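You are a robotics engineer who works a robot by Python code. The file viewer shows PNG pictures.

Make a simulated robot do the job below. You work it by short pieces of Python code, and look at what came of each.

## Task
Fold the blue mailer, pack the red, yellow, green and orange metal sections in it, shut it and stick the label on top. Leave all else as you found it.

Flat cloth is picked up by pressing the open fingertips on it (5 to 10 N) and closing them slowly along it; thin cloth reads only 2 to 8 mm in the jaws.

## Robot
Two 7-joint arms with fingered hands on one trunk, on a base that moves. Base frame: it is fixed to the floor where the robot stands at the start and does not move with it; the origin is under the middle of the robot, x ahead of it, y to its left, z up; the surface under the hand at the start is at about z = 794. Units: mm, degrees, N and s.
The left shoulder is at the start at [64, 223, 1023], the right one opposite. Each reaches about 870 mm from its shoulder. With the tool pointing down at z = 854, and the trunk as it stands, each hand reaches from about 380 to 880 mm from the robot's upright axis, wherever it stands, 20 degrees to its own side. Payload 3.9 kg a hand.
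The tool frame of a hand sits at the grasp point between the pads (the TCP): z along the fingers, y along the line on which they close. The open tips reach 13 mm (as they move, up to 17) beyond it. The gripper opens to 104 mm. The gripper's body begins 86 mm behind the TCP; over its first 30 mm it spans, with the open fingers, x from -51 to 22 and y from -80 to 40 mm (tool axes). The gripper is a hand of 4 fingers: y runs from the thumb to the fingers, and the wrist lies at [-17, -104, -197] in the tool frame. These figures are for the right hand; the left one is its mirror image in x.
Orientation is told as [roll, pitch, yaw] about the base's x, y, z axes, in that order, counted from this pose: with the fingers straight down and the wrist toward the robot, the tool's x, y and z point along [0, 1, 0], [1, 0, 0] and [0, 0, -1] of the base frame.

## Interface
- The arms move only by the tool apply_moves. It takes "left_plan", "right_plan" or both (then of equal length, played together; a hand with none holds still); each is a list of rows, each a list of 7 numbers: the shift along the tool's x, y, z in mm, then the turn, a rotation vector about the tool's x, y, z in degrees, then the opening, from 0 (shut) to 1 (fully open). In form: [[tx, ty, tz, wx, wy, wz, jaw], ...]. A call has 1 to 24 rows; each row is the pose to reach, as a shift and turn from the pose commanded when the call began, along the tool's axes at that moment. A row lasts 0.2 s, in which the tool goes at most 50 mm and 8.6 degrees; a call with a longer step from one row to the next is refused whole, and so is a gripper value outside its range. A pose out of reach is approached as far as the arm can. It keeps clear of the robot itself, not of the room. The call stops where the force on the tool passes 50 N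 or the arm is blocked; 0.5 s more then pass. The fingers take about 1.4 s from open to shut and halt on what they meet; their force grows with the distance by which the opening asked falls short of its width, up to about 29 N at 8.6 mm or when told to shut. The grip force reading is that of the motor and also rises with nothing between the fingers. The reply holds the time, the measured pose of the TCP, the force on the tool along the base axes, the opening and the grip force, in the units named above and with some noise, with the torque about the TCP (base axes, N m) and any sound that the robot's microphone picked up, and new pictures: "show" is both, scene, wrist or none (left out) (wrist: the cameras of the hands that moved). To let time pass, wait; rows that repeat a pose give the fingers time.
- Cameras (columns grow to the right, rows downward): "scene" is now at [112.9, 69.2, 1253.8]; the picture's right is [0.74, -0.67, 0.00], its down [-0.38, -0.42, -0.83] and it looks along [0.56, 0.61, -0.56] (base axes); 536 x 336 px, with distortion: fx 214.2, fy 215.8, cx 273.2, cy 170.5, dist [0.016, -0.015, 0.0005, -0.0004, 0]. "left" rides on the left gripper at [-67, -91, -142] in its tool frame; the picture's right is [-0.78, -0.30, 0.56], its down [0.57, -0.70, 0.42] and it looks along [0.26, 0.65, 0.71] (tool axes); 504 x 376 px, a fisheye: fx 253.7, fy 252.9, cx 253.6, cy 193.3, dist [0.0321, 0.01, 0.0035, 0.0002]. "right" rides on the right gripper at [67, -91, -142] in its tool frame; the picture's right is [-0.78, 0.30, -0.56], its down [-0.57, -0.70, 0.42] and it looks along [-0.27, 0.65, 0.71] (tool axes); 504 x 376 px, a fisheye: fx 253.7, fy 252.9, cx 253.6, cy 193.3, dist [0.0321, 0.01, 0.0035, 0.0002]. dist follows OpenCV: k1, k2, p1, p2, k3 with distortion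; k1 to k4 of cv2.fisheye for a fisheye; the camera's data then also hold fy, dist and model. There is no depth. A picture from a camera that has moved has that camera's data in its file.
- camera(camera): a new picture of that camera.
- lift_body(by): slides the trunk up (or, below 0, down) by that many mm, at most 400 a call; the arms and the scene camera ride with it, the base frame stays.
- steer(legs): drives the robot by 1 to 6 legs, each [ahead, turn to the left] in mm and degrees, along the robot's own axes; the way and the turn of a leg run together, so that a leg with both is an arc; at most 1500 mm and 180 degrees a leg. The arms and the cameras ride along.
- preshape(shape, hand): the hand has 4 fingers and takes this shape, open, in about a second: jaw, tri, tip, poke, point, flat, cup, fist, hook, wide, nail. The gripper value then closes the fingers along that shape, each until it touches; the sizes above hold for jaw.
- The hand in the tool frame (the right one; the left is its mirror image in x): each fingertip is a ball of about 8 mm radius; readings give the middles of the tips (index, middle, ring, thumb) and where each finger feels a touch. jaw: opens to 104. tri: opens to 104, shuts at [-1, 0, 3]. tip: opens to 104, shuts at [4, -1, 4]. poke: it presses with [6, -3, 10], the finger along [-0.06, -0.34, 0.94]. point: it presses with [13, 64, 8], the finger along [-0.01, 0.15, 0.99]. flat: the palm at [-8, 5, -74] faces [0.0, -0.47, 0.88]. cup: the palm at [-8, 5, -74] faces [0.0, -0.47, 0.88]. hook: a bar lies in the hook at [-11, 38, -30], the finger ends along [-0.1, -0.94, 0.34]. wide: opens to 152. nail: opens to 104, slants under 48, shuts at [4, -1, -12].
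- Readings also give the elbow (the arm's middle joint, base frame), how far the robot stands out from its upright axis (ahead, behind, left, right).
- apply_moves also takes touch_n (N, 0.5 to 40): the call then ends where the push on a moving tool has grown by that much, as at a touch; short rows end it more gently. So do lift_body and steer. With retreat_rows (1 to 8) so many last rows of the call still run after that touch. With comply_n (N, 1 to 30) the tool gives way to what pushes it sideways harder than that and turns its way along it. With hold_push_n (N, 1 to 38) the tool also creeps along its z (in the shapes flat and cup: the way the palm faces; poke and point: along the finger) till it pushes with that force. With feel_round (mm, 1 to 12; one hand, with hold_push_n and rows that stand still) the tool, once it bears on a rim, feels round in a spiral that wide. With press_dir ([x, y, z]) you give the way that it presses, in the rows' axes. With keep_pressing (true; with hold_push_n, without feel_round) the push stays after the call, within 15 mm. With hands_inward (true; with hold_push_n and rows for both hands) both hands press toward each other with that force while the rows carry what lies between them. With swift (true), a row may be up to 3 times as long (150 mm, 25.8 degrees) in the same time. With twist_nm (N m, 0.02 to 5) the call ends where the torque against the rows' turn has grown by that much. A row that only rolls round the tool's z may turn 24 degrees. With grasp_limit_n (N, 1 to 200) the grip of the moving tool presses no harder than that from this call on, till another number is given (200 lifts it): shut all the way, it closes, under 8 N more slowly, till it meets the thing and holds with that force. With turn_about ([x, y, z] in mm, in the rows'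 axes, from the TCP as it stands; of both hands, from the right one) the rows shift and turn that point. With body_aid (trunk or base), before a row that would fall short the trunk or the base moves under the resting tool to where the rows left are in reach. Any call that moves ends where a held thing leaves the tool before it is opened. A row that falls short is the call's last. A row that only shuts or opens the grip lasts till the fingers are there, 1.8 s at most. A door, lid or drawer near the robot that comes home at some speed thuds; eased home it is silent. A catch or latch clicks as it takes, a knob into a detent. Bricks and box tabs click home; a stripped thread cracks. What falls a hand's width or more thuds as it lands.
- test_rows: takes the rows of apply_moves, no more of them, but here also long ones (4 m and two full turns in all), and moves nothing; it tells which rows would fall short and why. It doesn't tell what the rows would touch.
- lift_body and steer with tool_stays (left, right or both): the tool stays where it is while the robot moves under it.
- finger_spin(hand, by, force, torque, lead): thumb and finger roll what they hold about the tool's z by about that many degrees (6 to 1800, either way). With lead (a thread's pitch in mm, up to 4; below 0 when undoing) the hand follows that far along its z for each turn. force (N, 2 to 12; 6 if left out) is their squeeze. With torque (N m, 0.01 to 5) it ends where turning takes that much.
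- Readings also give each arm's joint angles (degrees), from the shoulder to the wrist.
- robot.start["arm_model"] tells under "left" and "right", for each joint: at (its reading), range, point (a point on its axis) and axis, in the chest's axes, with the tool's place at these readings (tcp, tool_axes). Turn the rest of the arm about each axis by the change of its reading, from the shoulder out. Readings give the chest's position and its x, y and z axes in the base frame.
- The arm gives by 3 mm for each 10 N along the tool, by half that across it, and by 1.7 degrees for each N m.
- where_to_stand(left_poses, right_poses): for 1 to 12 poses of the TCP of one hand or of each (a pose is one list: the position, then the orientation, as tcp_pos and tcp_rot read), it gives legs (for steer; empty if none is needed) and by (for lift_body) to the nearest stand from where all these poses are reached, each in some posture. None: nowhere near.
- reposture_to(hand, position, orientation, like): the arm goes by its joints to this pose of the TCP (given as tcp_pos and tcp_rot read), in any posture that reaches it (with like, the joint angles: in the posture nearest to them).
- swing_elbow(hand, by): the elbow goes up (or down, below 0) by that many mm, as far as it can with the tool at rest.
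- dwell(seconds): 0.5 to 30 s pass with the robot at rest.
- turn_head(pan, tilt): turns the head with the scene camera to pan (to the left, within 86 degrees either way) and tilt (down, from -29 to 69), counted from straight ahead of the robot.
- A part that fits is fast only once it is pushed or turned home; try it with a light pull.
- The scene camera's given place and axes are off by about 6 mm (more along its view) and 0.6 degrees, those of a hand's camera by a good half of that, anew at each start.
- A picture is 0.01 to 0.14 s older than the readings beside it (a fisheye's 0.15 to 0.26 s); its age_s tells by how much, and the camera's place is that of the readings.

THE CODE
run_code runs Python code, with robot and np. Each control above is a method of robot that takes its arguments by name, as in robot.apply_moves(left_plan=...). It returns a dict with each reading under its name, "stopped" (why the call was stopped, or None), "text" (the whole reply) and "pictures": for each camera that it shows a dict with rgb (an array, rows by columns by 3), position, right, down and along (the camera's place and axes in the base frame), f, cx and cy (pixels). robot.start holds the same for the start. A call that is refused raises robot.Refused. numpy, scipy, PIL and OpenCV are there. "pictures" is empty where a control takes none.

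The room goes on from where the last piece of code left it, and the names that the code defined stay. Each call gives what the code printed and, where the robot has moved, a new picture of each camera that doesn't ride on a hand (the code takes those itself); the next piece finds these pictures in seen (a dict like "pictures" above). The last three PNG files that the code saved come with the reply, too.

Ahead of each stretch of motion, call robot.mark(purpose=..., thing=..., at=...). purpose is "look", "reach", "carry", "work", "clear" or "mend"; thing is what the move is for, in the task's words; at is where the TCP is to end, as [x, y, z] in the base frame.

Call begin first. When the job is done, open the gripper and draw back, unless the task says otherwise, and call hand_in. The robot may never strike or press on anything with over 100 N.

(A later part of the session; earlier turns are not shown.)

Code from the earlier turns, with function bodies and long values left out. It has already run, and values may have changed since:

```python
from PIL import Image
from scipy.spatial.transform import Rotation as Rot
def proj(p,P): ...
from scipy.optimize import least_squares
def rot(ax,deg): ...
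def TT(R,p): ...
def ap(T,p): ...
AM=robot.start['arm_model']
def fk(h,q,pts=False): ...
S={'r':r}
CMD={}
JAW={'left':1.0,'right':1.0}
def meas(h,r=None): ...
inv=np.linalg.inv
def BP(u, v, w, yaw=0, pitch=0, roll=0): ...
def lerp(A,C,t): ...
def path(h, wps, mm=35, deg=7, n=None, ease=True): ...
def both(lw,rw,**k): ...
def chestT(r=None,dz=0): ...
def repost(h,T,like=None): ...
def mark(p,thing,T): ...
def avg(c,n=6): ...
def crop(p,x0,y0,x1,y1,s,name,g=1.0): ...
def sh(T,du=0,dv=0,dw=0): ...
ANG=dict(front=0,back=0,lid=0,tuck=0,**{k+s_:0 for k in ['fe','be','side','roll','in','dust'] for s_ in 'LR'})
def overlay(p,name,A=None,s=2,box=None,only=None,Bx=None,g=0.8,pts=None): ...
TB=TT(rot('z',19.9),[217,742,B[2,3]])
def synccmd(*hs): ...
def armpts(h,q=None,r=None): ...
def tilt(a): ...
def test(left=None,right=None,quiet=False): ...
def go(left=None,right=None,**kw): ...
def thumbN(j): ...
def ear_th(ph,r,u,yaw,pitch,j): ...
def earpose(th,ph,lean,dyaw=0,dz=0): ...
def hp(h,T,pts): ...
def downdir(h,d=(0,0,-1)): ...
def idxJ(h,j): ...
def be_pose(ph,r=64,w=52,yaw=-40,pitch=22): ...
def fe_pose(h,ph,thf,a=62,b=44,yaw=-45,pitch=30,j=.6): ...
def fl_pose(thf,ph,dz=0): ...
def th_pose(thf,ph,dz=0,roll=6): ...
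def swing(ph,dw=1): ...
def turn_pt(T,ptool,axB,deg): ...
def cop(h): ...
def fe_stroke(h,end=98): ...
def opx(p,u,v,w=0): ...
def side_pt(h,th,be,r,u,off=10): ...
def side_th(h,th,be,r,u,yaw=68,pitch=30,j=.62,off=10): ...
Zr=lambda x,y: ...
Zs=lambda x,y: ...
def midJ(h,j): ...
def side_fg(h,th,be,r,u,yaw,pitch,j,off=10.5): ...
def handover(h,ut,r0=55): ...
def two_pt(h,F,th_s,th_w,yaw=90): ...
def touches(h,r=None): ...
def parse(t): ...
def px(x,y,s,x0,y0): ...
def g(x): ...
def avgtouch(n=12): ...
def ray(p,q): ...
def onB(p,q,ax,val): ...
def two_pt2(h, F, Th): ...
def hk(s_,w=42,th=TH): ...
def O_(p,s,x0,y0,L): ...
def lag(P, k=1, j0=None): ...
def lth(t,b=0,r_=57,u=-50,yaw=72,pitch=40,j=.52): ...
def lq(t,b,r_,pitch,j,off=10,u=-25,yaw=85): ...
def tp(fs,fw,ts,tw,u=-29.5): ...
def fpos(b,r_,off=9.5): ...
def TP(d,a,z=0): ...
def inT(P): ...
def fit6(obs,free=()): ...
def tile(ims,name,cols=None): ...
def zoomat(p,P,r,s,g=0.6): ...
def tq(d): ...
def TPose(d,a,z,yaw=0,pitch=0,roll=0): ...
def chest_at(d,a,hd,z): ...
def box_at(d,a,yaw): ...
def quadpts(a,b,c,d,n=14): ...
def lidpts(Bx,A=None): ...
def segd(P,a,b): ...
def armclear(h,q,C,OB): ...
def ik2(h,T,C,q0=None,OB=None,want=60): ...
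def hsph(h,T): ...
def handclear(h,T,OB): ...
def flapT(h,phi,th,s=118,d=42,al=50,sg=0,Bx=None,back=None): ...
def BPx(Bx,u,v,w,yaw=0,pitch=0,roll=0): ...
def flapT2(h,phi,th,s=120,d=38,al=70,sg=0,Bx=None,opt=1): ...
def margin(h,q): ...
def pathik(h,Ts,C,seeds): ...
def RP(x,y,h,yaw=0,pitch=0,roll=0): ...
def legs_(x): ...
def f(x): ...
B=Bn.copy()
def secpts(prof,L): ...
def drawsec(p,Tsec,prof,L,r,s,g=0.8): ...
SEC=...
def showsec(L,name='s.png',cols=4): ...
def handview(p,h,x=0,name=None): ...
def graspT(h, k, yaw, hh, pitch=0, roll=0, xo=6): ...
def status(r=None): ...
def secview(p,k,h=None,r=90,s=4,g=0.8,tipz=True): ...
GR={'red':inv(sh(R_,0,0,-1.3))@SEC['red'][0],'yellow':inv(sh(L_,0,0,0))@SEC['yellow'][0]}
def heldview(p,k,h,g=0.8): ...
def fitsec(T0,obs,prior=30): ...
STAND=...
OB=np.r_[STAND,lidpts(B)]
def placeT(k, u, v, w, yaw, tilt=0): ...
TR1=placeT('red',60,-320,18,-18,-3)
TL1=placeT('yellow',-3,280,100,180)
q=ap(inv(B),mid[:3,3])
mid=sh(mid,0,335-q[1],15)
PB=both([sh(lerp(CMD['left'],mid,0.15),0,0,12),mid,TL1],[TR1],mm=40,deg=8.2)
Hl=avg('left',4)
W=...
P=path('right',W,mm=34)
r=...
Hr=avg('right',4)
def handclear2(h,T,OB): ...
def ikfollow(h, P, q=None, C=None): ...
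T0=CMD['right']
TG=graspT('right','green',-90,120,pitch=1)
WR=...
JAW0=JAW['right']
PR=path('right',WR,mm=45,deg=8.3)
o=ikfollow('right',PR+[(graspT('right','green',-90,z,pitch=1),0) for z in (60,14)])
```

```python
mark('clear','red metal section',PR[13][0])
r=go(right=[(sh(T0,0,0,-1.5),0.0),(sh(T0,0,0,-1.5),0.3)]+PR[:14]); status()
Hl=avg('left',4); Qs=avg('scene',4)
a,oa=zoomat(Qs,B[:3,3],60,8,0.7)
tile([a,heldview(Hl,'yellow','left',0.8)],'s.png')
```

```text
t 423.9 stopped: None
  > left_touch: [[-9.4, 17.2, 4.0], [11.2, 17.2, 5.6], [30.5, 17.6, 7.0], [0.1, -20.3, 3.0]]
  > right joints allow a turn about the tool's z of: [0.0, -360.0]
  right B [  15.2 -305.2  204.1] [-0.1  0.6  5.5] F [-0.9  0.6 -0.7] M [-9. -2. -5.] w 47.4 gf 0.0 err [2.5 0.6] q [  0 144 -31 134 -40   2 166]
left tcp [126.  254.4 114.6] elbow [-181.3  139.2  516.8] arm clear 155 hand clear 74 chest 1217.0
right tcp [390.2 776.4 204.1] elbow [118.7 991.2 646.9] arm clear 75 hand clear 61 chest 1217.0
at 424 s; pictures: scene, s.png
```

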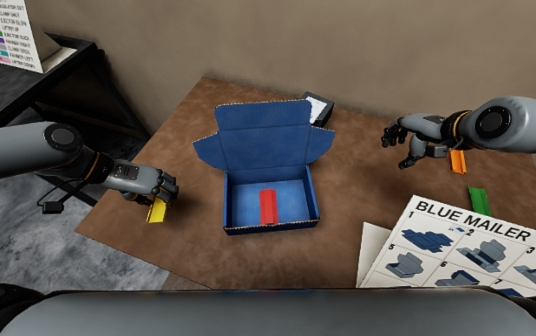

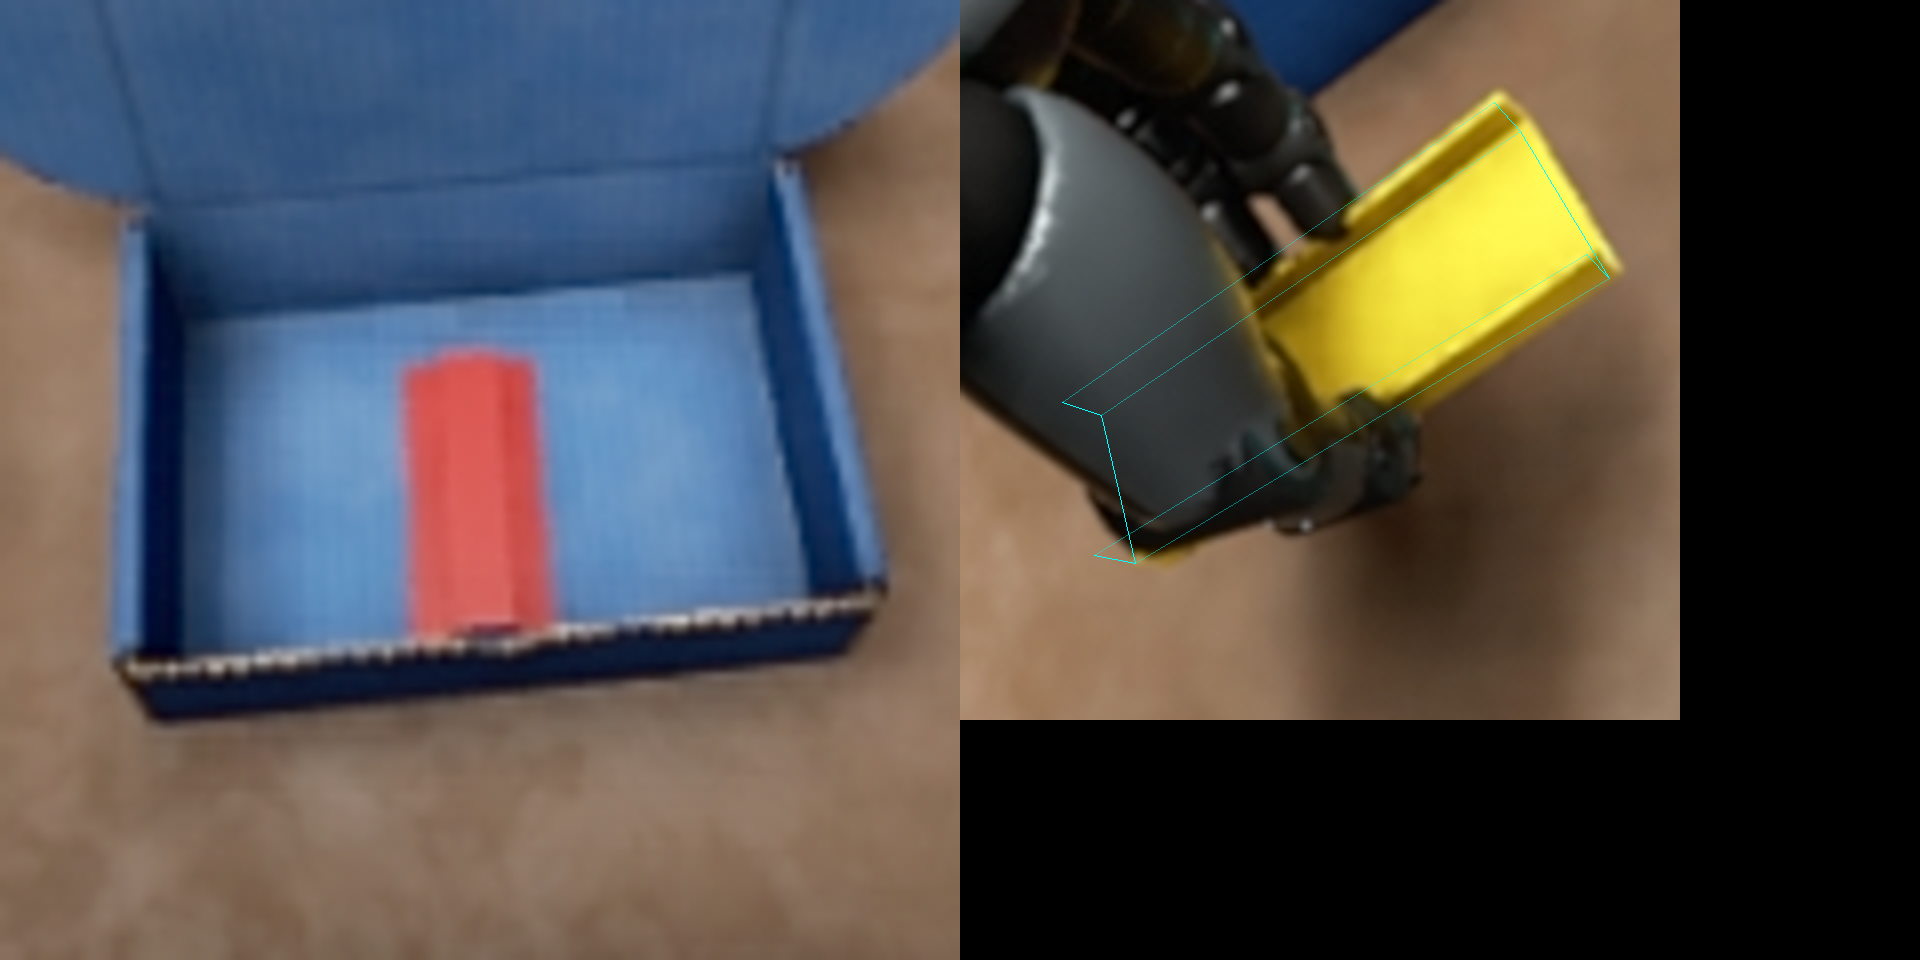

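```python
print(test(right=PR[14:]+[(graspT('right','green',-90,14,pitch=1),0.58)]))
q0=np.array(S['r']['right_joint angles'])
def jpath(h,q0,q1,n=12):
    out=[]
    for t in np.linspace(0,1,n):
        q=q0*(1-t)+q1*t; T=chestT()@fk(h,q); out.append((np.round(inT(T[:3,3])).astype(int).tolist(),handclear2(h,T,OB)[0],round(armclear(h,q,chestT(),OB))))
    return out
for seed in ([84,97,-129,82,-105,58,-60],[70,97,-119,90,70,-60,130],[30,110,-60,100,40,-70,130]):
    q,e,c=ik2('right',TG,chestT(),seed,OB,want=130); print(np.round(q),e,c); print(jpath('right',q0,q))
    qg,e,c=ik2('right',graspT('right','green',-90,14,pitch=1),chestT(),q,OB,want=60); print('  down',np.round(qg),e,c)
    qo,e,c=ik2('right',graspT('right','orange',-90,14,pitch=1,roll=0),chestT(),q,OB,want=60); print('  orange',np.round(qo),e,c)
```

```text
test 17 ['right hand would fall short: row 2 (row 2: joint 2, 7 at its end (1 is at the shoulder); short by 19.0 mm and 8.0 degrees; another posture of the arm reaches the last pose; with body_aid the robot looks for a place from which the rows are in reach)']
False
[ 100.  104. -134.   88. -108.   69.  -65.] 0.048467141730063265 108.56900669283738
[([390, 776, 205], 62, 75), ([414, 831, 212], 49, 91), ([432, 884, 213], 42, 100), ([446, 930, 209], 41, 103), ([458, 968, 200], 51, 100), ([468, 995, 185], 71, 97), ([475, 1013, 166], 92, 95), ([480, 1025, 146], 96, 94), ([481, 1036, 126], 104, 90), ([479, 1052, 112], 116, 91), ([474, 1076, 108], 130, 97), ([469, 1112, 120], 146, 109)]
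  down [  66.   92. -112.   78. -108.   59.  -57.] 0.053211877677745226 60.290445306806134
  orange [  65.   57. -114.   24.  -84.   63.  -81.] 0.015450533043610812 60.36043232454877
[  80.  108. -118.  109.   62.  -72.  135.] 0.05748481600652074 101.7097566291483
[([390, 776, 205], 62, 75), ([446, 792, 241], 95, 107), ([494, 825, 272], 133, 130), ([532, 870, 294], 142, 141), ([558, 921, 302], 146, 145), ([573, 972, 295], 146, 145), ([576, 1018, 274], 143, 137), ([569, 1056, 243], 140, 128), ([553, 1083, 207], 139, 118), ([530, 1100, 172], 138, 110), ([501, 1109, 141], 141, 104), ([469, 1112, 120], 146, 102)]
  down [  62.   94. -114.   99.   59.  -61.  145.] 0.011296968355362884 55.01306711524114
  orange [  62.   63. -104.   52.   77.  -67.  124.] 0.03568709690591946 63.72936270521413
[  80.  108. -118.  109.   62.  -72.  135.] 0.05748446606060356 101.70978707960143
[([390, 776, 205], 62, 75), ([446, 792, 241], 95, 107), ([494, 825, 272], 133, 130), ([532, 870, 294], 142, 141), ([558, 921, 302], 146, 145), ([573, 972, 295], 146, 145), ([576, 1018, 274], 143, 137), ([569, 1056, 243], 140, 128), ([553, 1083, 207], 139, 118), ([530, 1100, 172], 138, 110), ([501, 1109, 141], 141, 104), ([469, 1112, 120], 146, 102)]
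  down [  62.   94. -114.   99.   59.  -61.  145.] 0.011296965783031817 55.01306829633535
  orange [  62.   63. -104.   52.   77.  -67.  124.] 0.03568890373162709 63.72928832078976
at 424 s; pictures: scene
```

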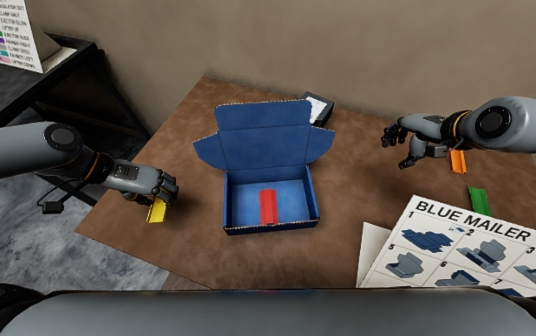

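```python
GR['yellow']=TT(np.eye(3),[-3,-2.5,0])@GR['yellow']
W=[placeT('yellow',-3,150,102,180),placeT('yellow',-3,75,98,180),placeT('yellow',-3,55,70,180),placeT('yellow',-3,56.5,30,180),placeT('yellow',-3,56.5,11,180)]
P=path('left',W,mm=34); print([handclear2('left',T,OB)[0] for T,_ in P],(inv(B)@P[-1][0])[:3,3])
mark('carry','yellow metal section',placeT('yellow',-3,56.5,3,180))
r=go(left=P); status()
if not r['stopped']:
    r=go(left=path('left',[placeT('yellow',-3,56.5,-2,180)],mm=2.5,ease=False),touch_n=1.5)
    print(ap(inv(B)@CMD['left']@GR['yellow'],[0,0,0]),r['left_fingertips'])
Hl=avg('left',4); crop(Hl,0,0,504,376,2,'l.png',0.6)
```

```text
[66, 58, 55, 47, 47, 47, 49, 30, 3, 0] [-6.4 53.5 24.3]
t 426.4 stopped: None
  > left_touch: [[-9.3, 17.4, 4.3], [10.9, 16.5, 4.5], [29.5, 16.8, 6.6], [0.7, -21.0, 3.4]]
  > left joints allow a turn about the tool's z of: [250.0, -150.0]
  left B [-6.  52.4 26.5] [ -0.1  -1.  -90.3] F [ 0.8 -0.1 -0.7] M [-1.  1.  3.] w 29.8 gf 15.4 err [2.5 0.2] q [ 30  64 -65 132  63 -44 -18]
left tcp [222.8 459.7  26.5] elbow [-70.  139.6 303.4] arm clear 35 hand clear 1 chest 1215.1
right tcp [390.1 777.6 204.9] elbow [114.2 993.9 637.5] arm clear 75 hand clear 60 chest 1215.1
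t 427.5 stopped: stopped in row 3 (left hand): the force on the tool changed by as much as was asked; the commanded pose now lies on the row's line, as far along as the tool got
  > left_touch: [[-9.1, 17.2, 3.6], [11.3, 16.9, 4.8], [33.0, 17.0, 8.4], [-1.0, -21.0, 3.5]]
  > left joints allow a turn about the tool's z of: [250.0, -150.0]
  > stopped in row 3 (left hand): the force on the tool changed by as much as was asked; the commanded pose now lies on the row's line, as far along as the tool got
  left B [-5.5 52.9 27.7] [ -0.1  -1.  -90.2] F [-0.6 -1.1  0.3] M [-5.  2.  0.] w 30.1 gf 15.6 err [1.6 0.1] q [ 30  64 -64 132  63 -44 -18]
[-3.5 55.5 14.3] [[-8.7, 22.5, 4.8], [11.1, 23.4, 4.4], [30.6, 19.0, 0.3], [0.3, -27.3, 3.3]]
at 427 s; pictures: scene, l.png
```

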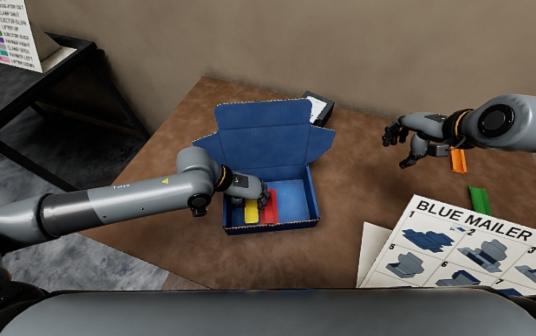

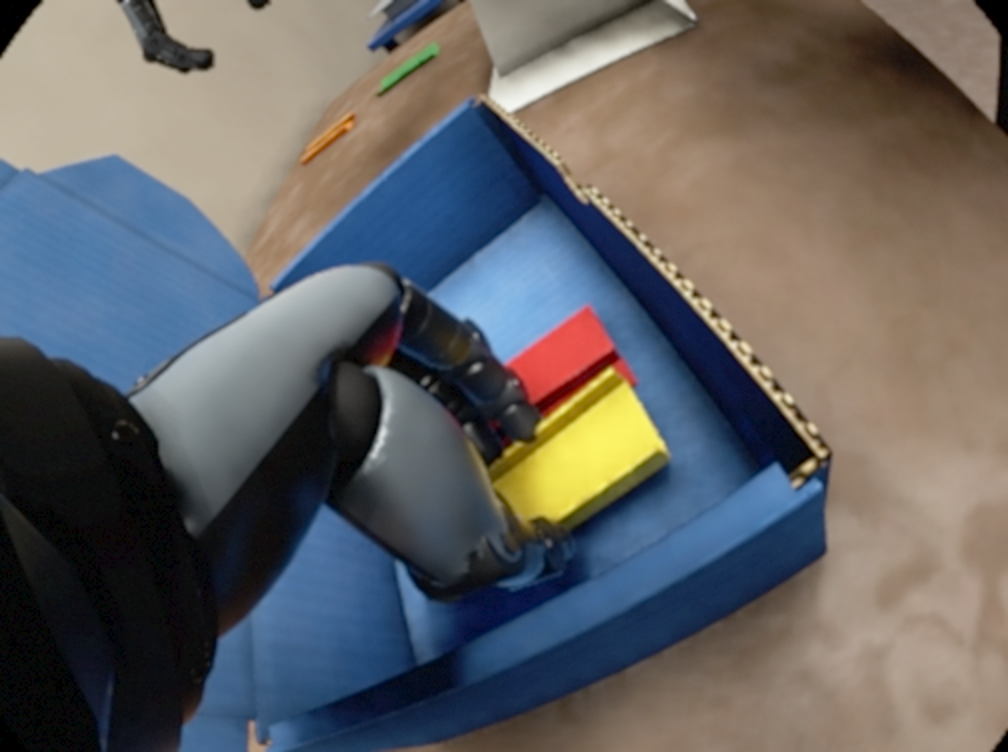

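```python
Qs=avg('scene',6); Hr=avg('right',4)
a,oa=zoomat(Hl,meas('left')[:3,3],110,4,0.6); b,ob=zoomat(Qs,meas('left')[:3,3],44,10,0.6); print(oa,ob)
tile([a,b],'s.png')
overlay(Hl,'l.png',ANG,2,(0,0,504,376),only=['base','front','sideL','inL','sideR','back'],g=0.6)
crop(Hr,0,0,504,376,2,'r.png',0.7)
```

```text
(147, 131) (207, 160)
at 427 s; pictures: s.png, l.png, r.png
```

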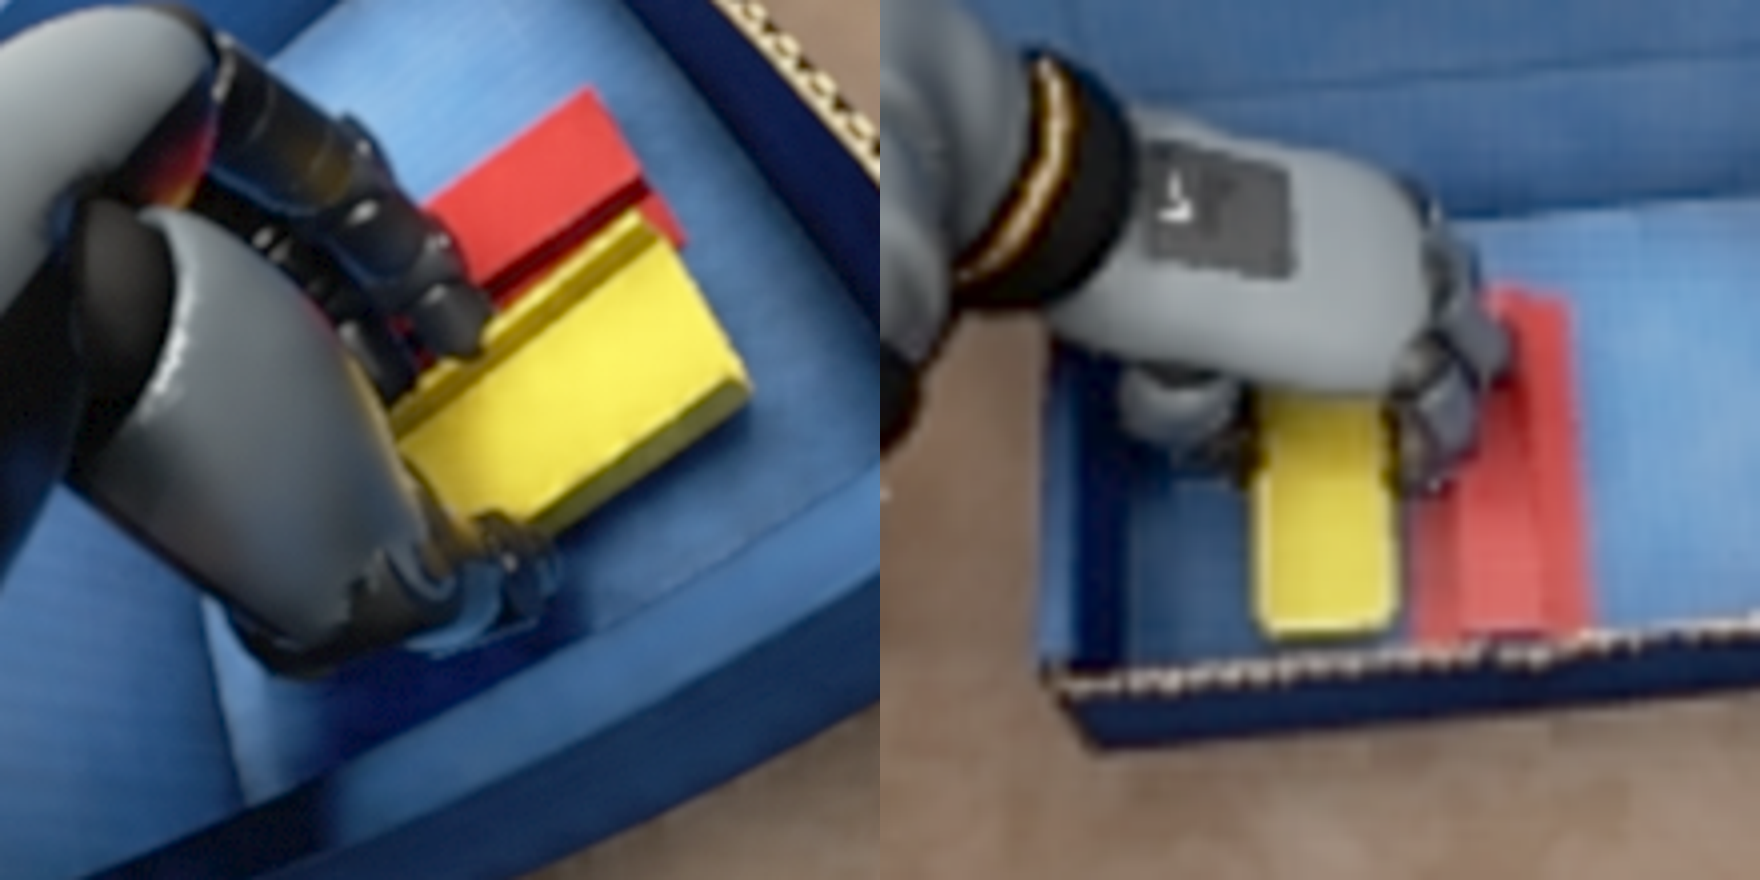

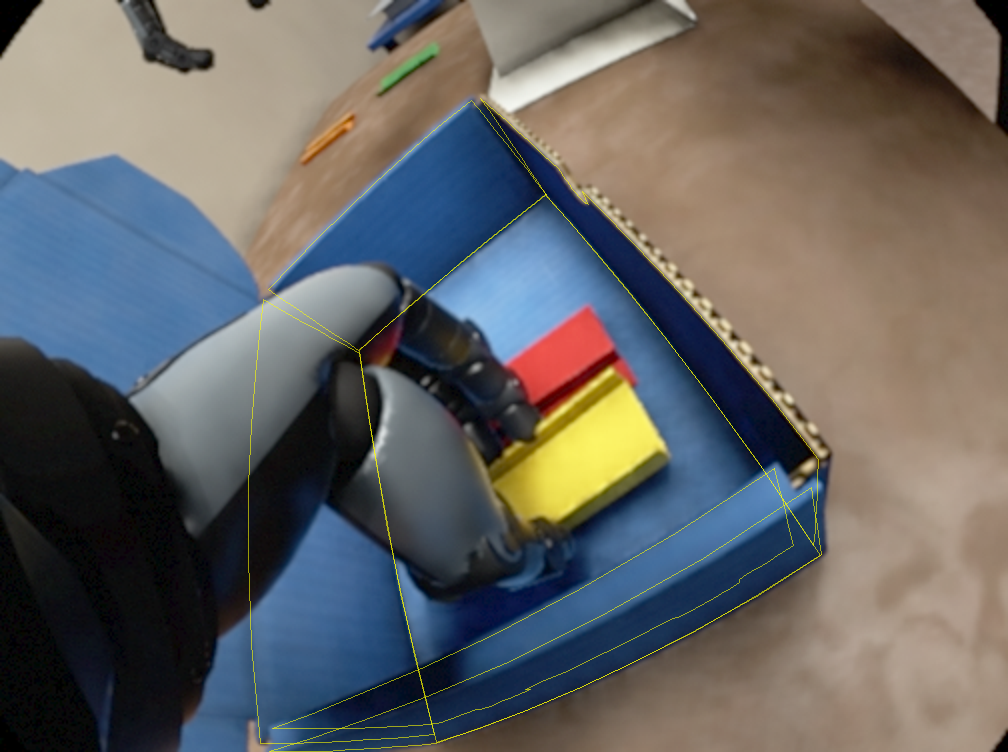

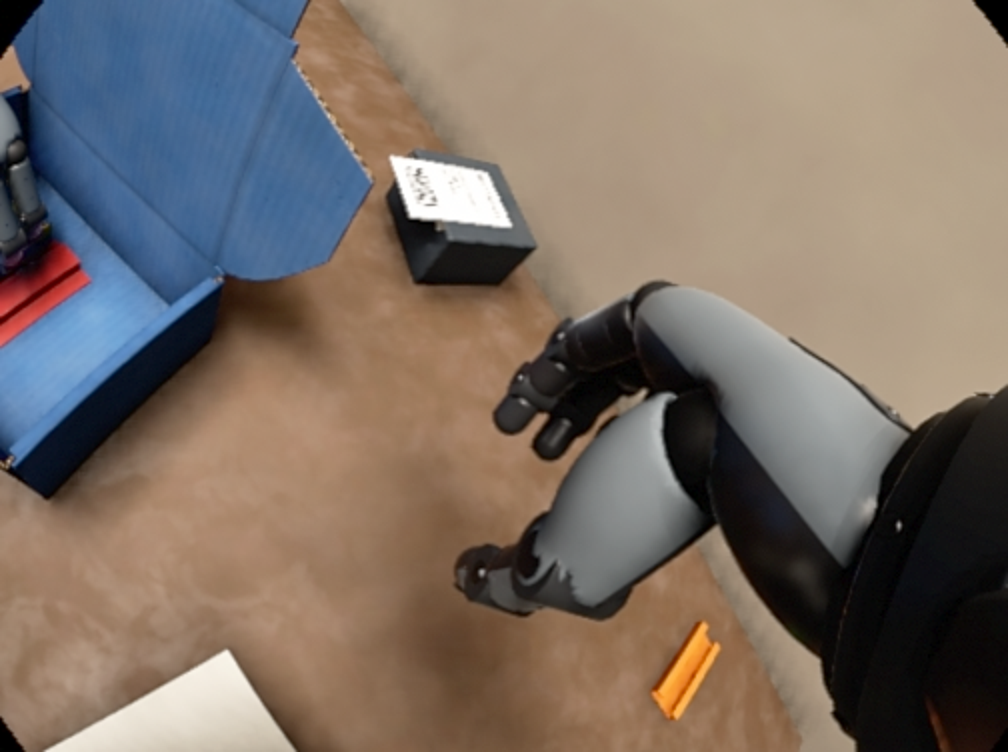

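```python
Hlab=Hr
T1=placeT('yellow',-3,60,4.5,180)
r=go(left=path('left',[T1],mm=3.5,ease=False))
print(r['left_ft_force'])
Tend=BP(-15,250,190,-62)
mark('clear','yellow metal section',Tend)
JAW['left']=0.42
P=[(T1,0.42)]+path('left',[(sh(T1,0,-2,30),0.42),(sh(T1,-2,0,80),0.42),(sh(T1,-8,50,135),0.4),(Tend,0.35)],mm=42); JAW['left']=0
r=go(left=P); status()
```

```text
t 428.8 stopped: None
  > left_touch: [[-9.0, 17.3, 6.0], [11.0, 16.8, 5.6], [32.7, 17.1, 6.7], [-0.3, -20.9, 3.5]]
  > left joints allow a turn about the tool's z of: [250.0, -150.0]
  left B [-6.9 56.  21.3] [  0.3  -1.4 -90.4] F [-0.2 -1.5  6.3] M [-13. -10.  -5.] w 29.7 gf 14.9 err [3.7 0.7] q [ 29  64 -65 131  62 -43 -19]
[0.9, -1.2, 6.3]
test 10 ['left hand would fall short: row 6, 7, 8, 9, 10 (row 6: joint 4, 6 at its end (1 is at the shoulder); short by 17.0 mm and 2.0 degrees; another posture of the arm reaches the last pose; with body_aid the robot looks for a place from which the rows are in reach)']
Traceback (most recent call last):
  File "code194", line 9, in <module>
    r=go(left=P); status()
  File "code39", line 19, in go
    if not test(left,right,quiet=True): raise RuntimeError('not in reach')
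                                        ^^^^^^^^^^^^^^^^^^^^^^^^^^^^^^^^^^
RuntimeError: not in reach
at 429 s; pictures: scene
```

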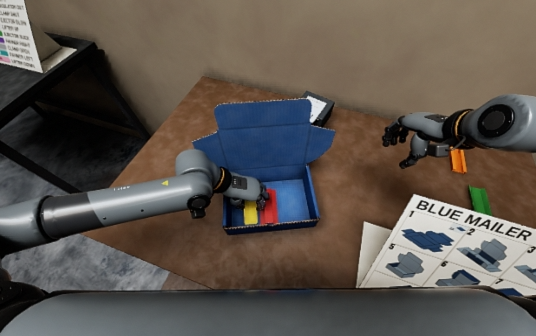

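```python
Tend=BP(25,300,125,-80)
mark('clear','yellow metal section',Tend)
JAW['left']=0.42
P=[(sh(T1,0,0,1),0),(sh(T1,0,0,1),0.42)]+path('left',[(sh(T1,0,-2,30),0.42),(sh(T1,4,0,78),0.42),(sh(T1,12,45,95),0.4),(BP(12,200,120,-88),0.38),(Tend,0.35)],mm=42); JAW['left']=0
print([handclear2('left',T,OB)[0] for T,_ in P])
r=go(left=P); status()
```

```text
[-1, -1, 0, 33, 39, 35, 32, 40, 31, 44, 59]
t 432.4 stopped: None
  > left joints allow a turn about the tool's z of: [160.0, -30.0]
  left B [ 25.2 299.9 126.3] [  0.2  -0.3 -80.4] F [-0.6 -0.4  0.1] M [-3. -0.  1.] w 35.9 gf 0.0 err [1.3 0.5] q [ 22 114 -43 130 138 -38 -72]
left tcp [148.8 221.5 126.3] elbow [-182.5  141.   522. ] arm clear 167 hand clear 59 chest 1213.8
right tcp [390.9 778.6 207.8] elbow [110.5 993.1 642.9] arm clear 76 hand clear 63 chest 1213.8
at 432 s; pictures: scene
```

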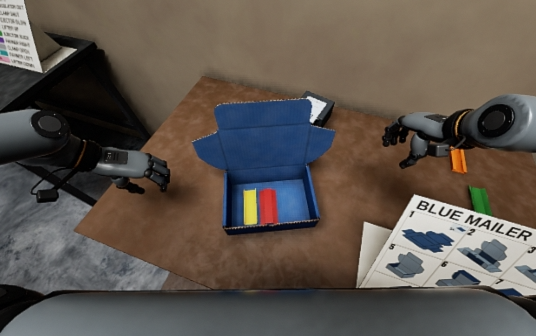

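```python
def pathfrom(h,T,j,W,**k):
    c,jj=CMD[h],JAW[h]; CMD[h],JAW[h]=T,j
    try: return path(h,W,**k)
    finally: CMD[h],JAW[h]=c,jj
Gg=graspT('right','green',-90,14,pitch=1); Go=graspT('right','orange',-90,15,pitch=1)
Wg=[sh(Gg,0,0,70),TPose(480,1020,170,-86),TPose(440,820,170,-78),BP(-8,-180,130,-90),BP(-10,-65,115,-90),BP(-10,-52,60,-90),BP(-10,-52,17,-90)]
Wo=[BP(-10,-55,110,-90),BP(-8,-200,140,-90),TPose(450,830,170,-82),sh(Go,0,0,70),Go]
Wo2=[sh(Go,0,0,70),TPose(470,830,170,-60),BP(-10,-170,150,-30),BP(-5,-20,120,0),BP(0,0,30,0)]
for seed in ([100,104,-134,88,-108,69,-65],[80,108,-118,109,62,-72,135]):
    q=np.array(seed,float); T=TG
    for W in ([Gg],Wg,Wo,Wo2):
        P=pathfrom('right',T,0,W,mm=60,deg=12); o=ikfollow('right',P,q); q=o[-1][0]; T=W[-1]
        print(np.round(q).astype(int),'err',round(max(e for _,e,_ in o),1),'arm',[round(c) for _,_,c in o],'hand',min(handclear2('right',T_,OB)[0] for T_,_ in P),'margin',round(min(margin('right',q_) for q_,_,_ in o)))
    print()
```

```text
[  79   89 -128   78 -104   56  -56] err 0.0 arm [86, 68] hand 138 margin 16
[  88   21 -109   93  -97   91   -4] err 0.0 arm [76, 94, 114, 136, 136, 134, 122, 111, 91, 72, 74, 83, 83, 80, 79, 59] hand -7 margin 16
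[  63   59 -105   26  -92   65  -80] err 0.0 arm [79, 80, 83, 84, 83, 75, 87, 110, 137, 151, 153, 152, 145, 118, 83, 59] hand 0 margin 20
[  85   34 -104  119 -144   74  -65] err 0.0 arm [82, 117, 139, 141, 139, 134, 124, 89, 62, 50, 54, 72, 96, 104, 111, 85, 56] hand 7 margin 3

[  66   94 -118   99   59  -61  146] err 0.0 arm [77, 56] hand 138 margin 26
[  50   30  -84  111   49 -114  171] err 73.7 arm [65, 88, 108, 131, 131, 129, 122, 111, 91, 72, 64, 58, 49, 34, -14, -42] hand -7 margin 1
[ 54  63 -87  52  66 -72 123] err 75.6 arm [-14, 32, 47, 61, 66, 74, 87, 110, 122, 121, 119, 115, 109, 89, 61, 42] hand 0 margin 1
[ -3  15 -59 120 -24 -83  53] err 3.2 arm [60, 88, 107, 111, 114, 115, 115, 89, 62, 5, 27, 50, 49, 45, 39, 50, 51] hand 7 margin 1
at 432 s; pictures: none, as the robot has not moved
```

```python
TG=graspT('right','green',-90,150,pitch=1); TG[:3,3]+=TB[:3,0]*25
q,e,c=ik2('right',TG,chestT(),[100,104,-134,88,-108,69,-65],OB,want=125); print(np.round(q),e,c)
J=jpath('right',np.array(S['r']['right_joint angles']),q); print(J)
if min(min(a,b) for _,a,b in J)>38:
    mark('reach','green metal section',Gg)
    r=repost('right',TG,q); synccmd('right'); status()
    Hr=avg('right',4); tile([secview(Hr,'green',r=60,s=6),Image.fromarray(Hr['rgb']).resize((965,720))],'s.png')
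```

```text
[  58.  105.  -82.   85. -109.   77.  -71.] 0.002813999932767476 123.30815565810622
[([391, 779, 208], 63, 76), ([410, 823, 210], 48, 91), ([430, 868, 212], 44, 102), ([451, 910, 213], 53, 110), ([470, 947, 214], 76, 117), ([487, 978, 211], 111, 122), ([501, 1004, 204], 123, 126), ([510, 1026, 193], 129, 131), ([513, 1045, 178], 137, 129), ([511, 1065, 164], 148, 126), ([504, 1087, 153], 161, 124), ([494, 1112, 150], 175, 123)]
t 437.1 stopped: None
  right B [ -29.1 -654.   149.2] [   0.    -0.9 -112.5] F [-0.1  0.1 -0.5] M [-1. -0. -1.] w 47.4 gf 0.0 err [1.  0.1] q [  51  105  -75   85 -110   77  -71]
left tcp [148.8 221.5 125.9] elbow [-182.5  141.   522. ] arm clear 168 hand clear 59 chest 1215.6
right tcp [ 494.2 1112.2  149.2] elbow [ 172.1 1071.8  494.3] arm clear 122 hand clear 175 chest 1215.6
at 437 s; pictures: scene, s.png
```

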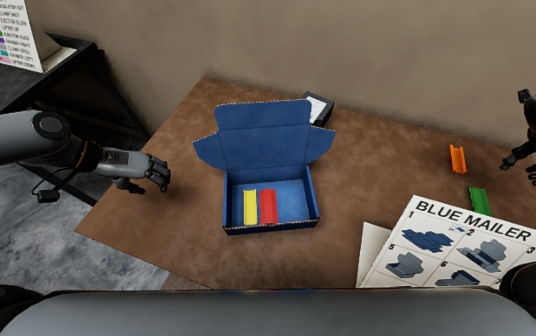

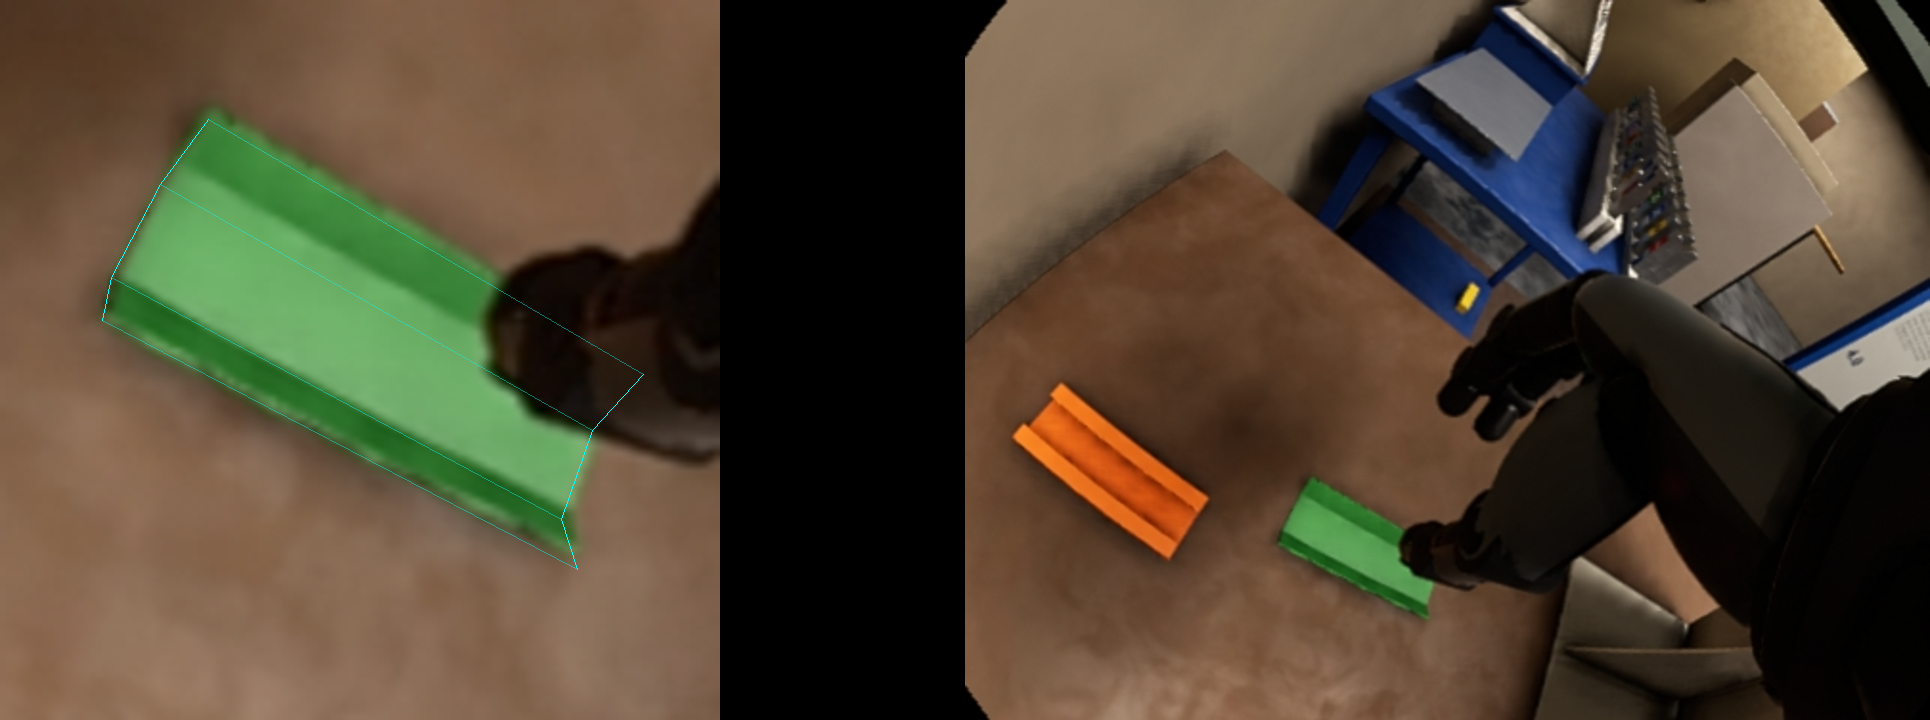

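```python
SEC['green'][0]=box_at(463,1113.5,2.5); SEC['green'][1]=[(-22.5,12),(-13,0),(13,0),(22.5,12)]
tile([secview(Hr,'green',r=60,s=6),secview(Hr,'orange',r=60,s=6)],'l.png')
Gg=graspT('right','green',-90,15.5,pitch=1,xo=3)
r=go(right=path('right',[(sh(Gg,0,0,42),0.6)],mm=35)); status()
Hr=avg('right',4); secview(Hr,'green').save('s.png')
```

```text
t 438.3 stopped: None
  > right joints allow a turn about the tool's z of: [110.0, -60.0]
  right B [ -53.5 -643.9   56. ] [   0.1   -0.8 -111.9] F [-0.6 -0.1  0.4] M [-1. -0. -4.] w 61.3 gf 0.1 err [2.4 0.2] q [  43   99  -79   84 -113   68  -62]
left tcp [148.9 221.5 126. ] elbow [-182.5  141.   522. ] arm clear 168 hand clear 59 chest 1215.6
right tcp [ 467.9 1113.1   56. ] elbow [ 189.1 1070.5  467.4] arm clear 62 hand clear 136 chest 1215.6
at 438 s; pictures: scene, l.png, s.png
```

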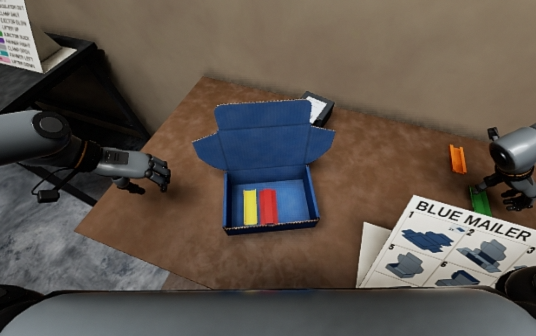

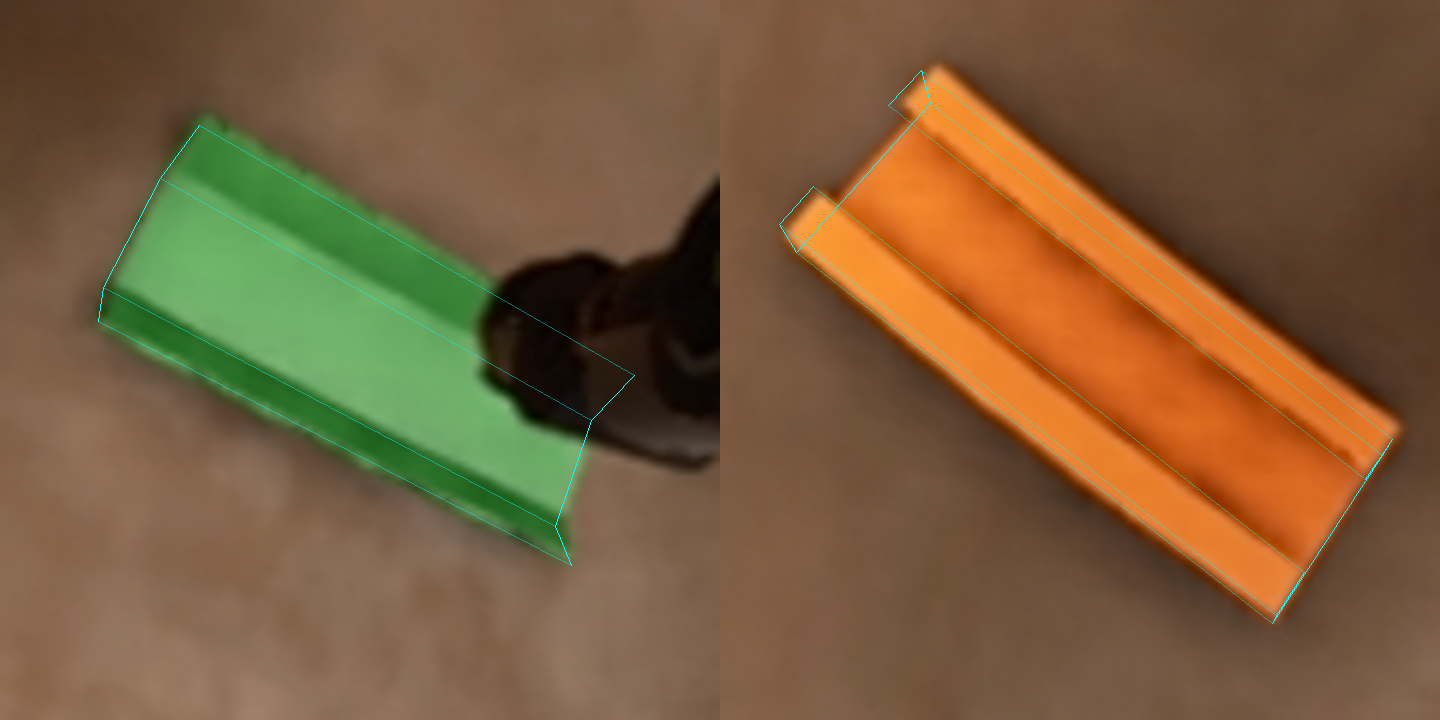

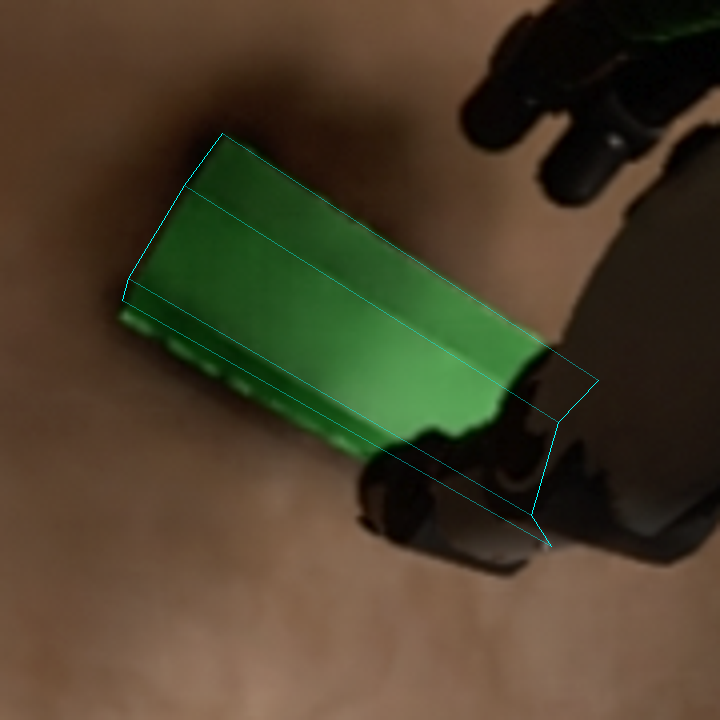

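```python
SEC['green'][0]=box_at(463,1112.7,2.5); SEC['green'][1]=[(-24,11),(-13,0),(13,0),(24,11)]
Gg=graspT('right','green',-90,15.0,pitch=1,xo=4)
r=go(right=[(sh(Gg,0,0,z),0.6) for z in (28,14,5,1,0)]+[(Gg,0)],grasp_limit_n=18); status(); print(r['right_fingertips'])
Hr=avg('right',4); secview(Hr,'green',g=0.6).save('s.png')
```

```text
t 441.1 stopped: None
  > right_touch: [[11.2, 22.9, 10.1], [-11.0, 23.1, 10.0], -, [-3.5, -25.0, 9.0]]
  > right joints allow a turn about the tool's z of: [90.0, -70.0]
  right B [ -52.9 -642.    21.6] [   0.2   -1.  -112.1] F [-0.6  1.4 13.4] M [ 4. -1. -9.] w 35.5 gf 15.5 err [6.7 0.2] q [  46   94  -85   80 -114   64  -60]
left tcp [147.1 221.2 125.2] elbow [-182.1  140.5  523.3] arm clear 169 hand clear 61 chest 1215.3
right tcp [ 467.6 1111.2   21.6] elbow [ 204.  1062.   445.1] arm clear 47 hand clear 141 chest 1215.3
[[8.7, 23.1, 3.1], [-10.7, 25.4, 3.5], [-32.1, 24.2, -0.3], [-0.2, -22.2, 2.0]]
at 441 s; pictures: scene, s.png
```

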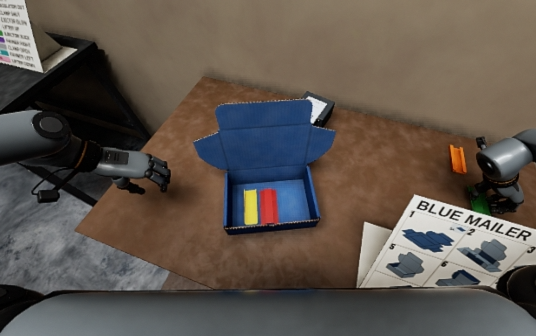

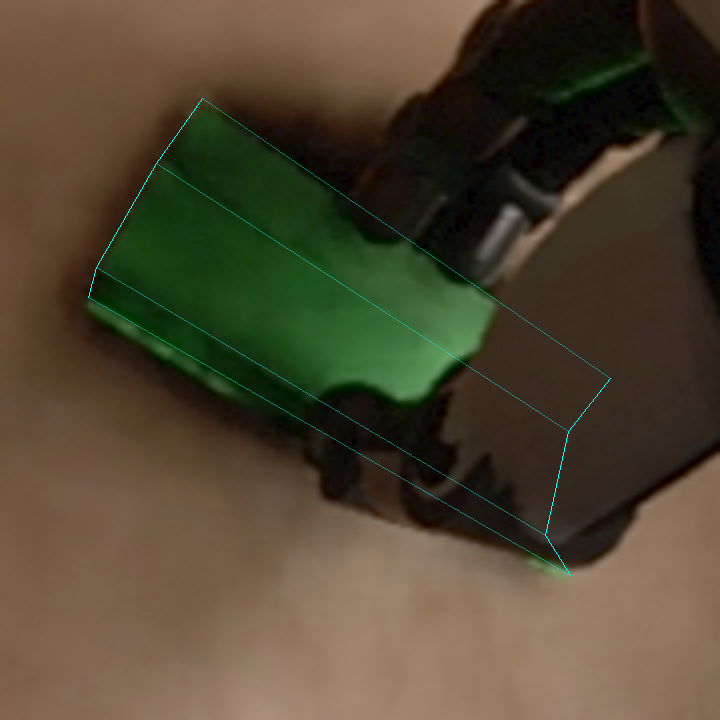

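```python
mark('carry','green metal section',BP(-8,-52,25,-90))
r=go(right=[(sh(Gg,0,0,z),0) for z in (4,8,13,19,25)]); print(r['right_fingertips'],inT(meas('right')[:3,3]))
Hr=avg('right',6); Qs=avg('scene',6)
a,oa=zoomat(Hr,meas('right')[:3,3],100,4,0.45); b,ob=zoomat(Qs,meas('right')[:3,3],40,10,0.6); print(oa,ob)
tile([a,b],'s.png')
```

```text
t 442.6 stopped: stopped in row 5 (right hand): the held thing left the tool; the commanded pose is now the measured one
  > right joints allow a turn about the tool's z of: [100.0, -60.0]
  > stopped in row 5 (right hand): the held thing left the tool; the commanded pose is now the measured one
  right B [ -54.1 -643.6   36.2] [  -0.1   -0.9 -112.1] F [ 0.1 -0.4 -0.8] M [1. 2. 2.] w 11.0 gf 0.1 err [1.1 0.2] q [  47   97  -84   82 -114   66  -61]
[[7.8, 13.8, 4.5], [-11.6, 14.2, 3.4], [-30.9, 15.3, -0.1], [0.2, -12.6, 2.9]] [ 467.2 1113.2   36.2]
(154, 143) (446, 157)
at 443 s; pictures: scene, s.png
```

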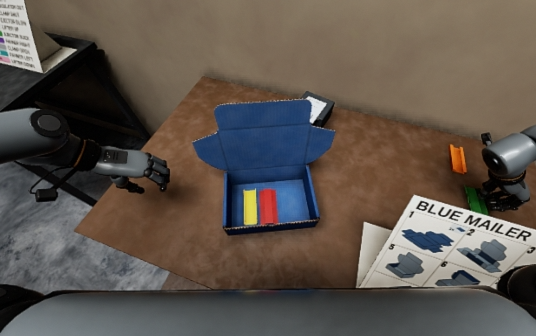

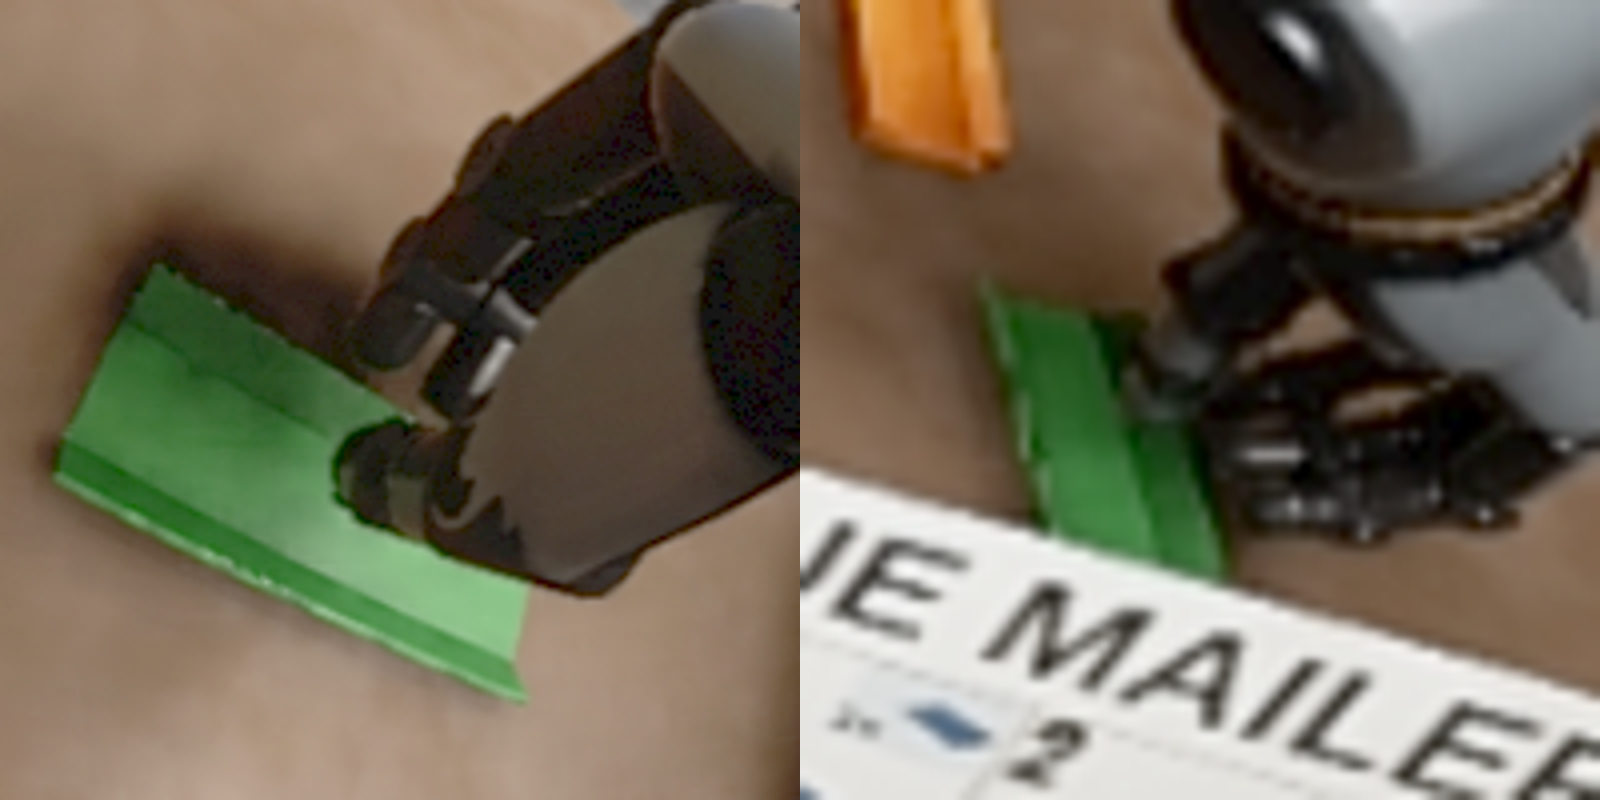

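```python
def fitgreen(p,o,s,picks,dz0=0):
    def get(x): return SEC['green'][0]@TT(rot('z',x[2]+1e-9),[x[0],x[1],x[6]])
    def f(x):
        wb,wr,hr=x[3:6]; M={'rr':(55,-wr,hr),'br':(55,-wb,1.5),'bl':(55,wb,1.5),'rl':(55,wr,hr),'nrl':(-55,wr,hr),'nbl':(-55,wb,1.5)}
        return np.r_[np.concatenate([proj(p,ap(get(x),M[k]))[0]-(np.array(o)+np.array(q)/s-.5) for k,q in picks.items()]),x[6]/3]
    s_=least_squares(f,[0,0,0,13,24,11,0]); print(np.round(s_.x,1),np.round(s_.fun,1)); return get(s_.x),s_.x
Tg,x=fitgreen(Hr,oa,4,{'rr':(160,263),'br':(125,320),'bl':(65,437),'rl':(53,477),'nrl':(527,703),'nbl':(513,658)})
SEC['green'][0]=Tg@TT(np.eye(3),[0,0,-x[6]]); SEC['green'][1]=[(-x[4],x[5]),(-x[3],1.5),(x[3],1.5),(x[4],x[5])]
tile([secview(Hr,'green',g=0.5),secview(Qs,'green',r=30,s=12,g=0.6)],'s.png')
print(inT(CMD['right'][:3,3]),inT(meas('right')[:3,3]),inT((chestT()@fk('right',np.array(S['r']['right_joint angles'])))[:3,3]),JAW)
```

```text
[-4.9  8.   3.2 13.8 24.8  9.4 -0. ] [-0.2 -0.1 -0.4 -0.1  0.3 -0.1  0.3  0.2 -0.1 -0.1 -0.   0.3 -0. ]
[ 466.1 1113.3   36.1] [ 467.2 1113.2   36.2] [ 466.4 1114.4   35.9] {'left': 0.35, 'right': 0}
at 443 s; pictures: s.png
```

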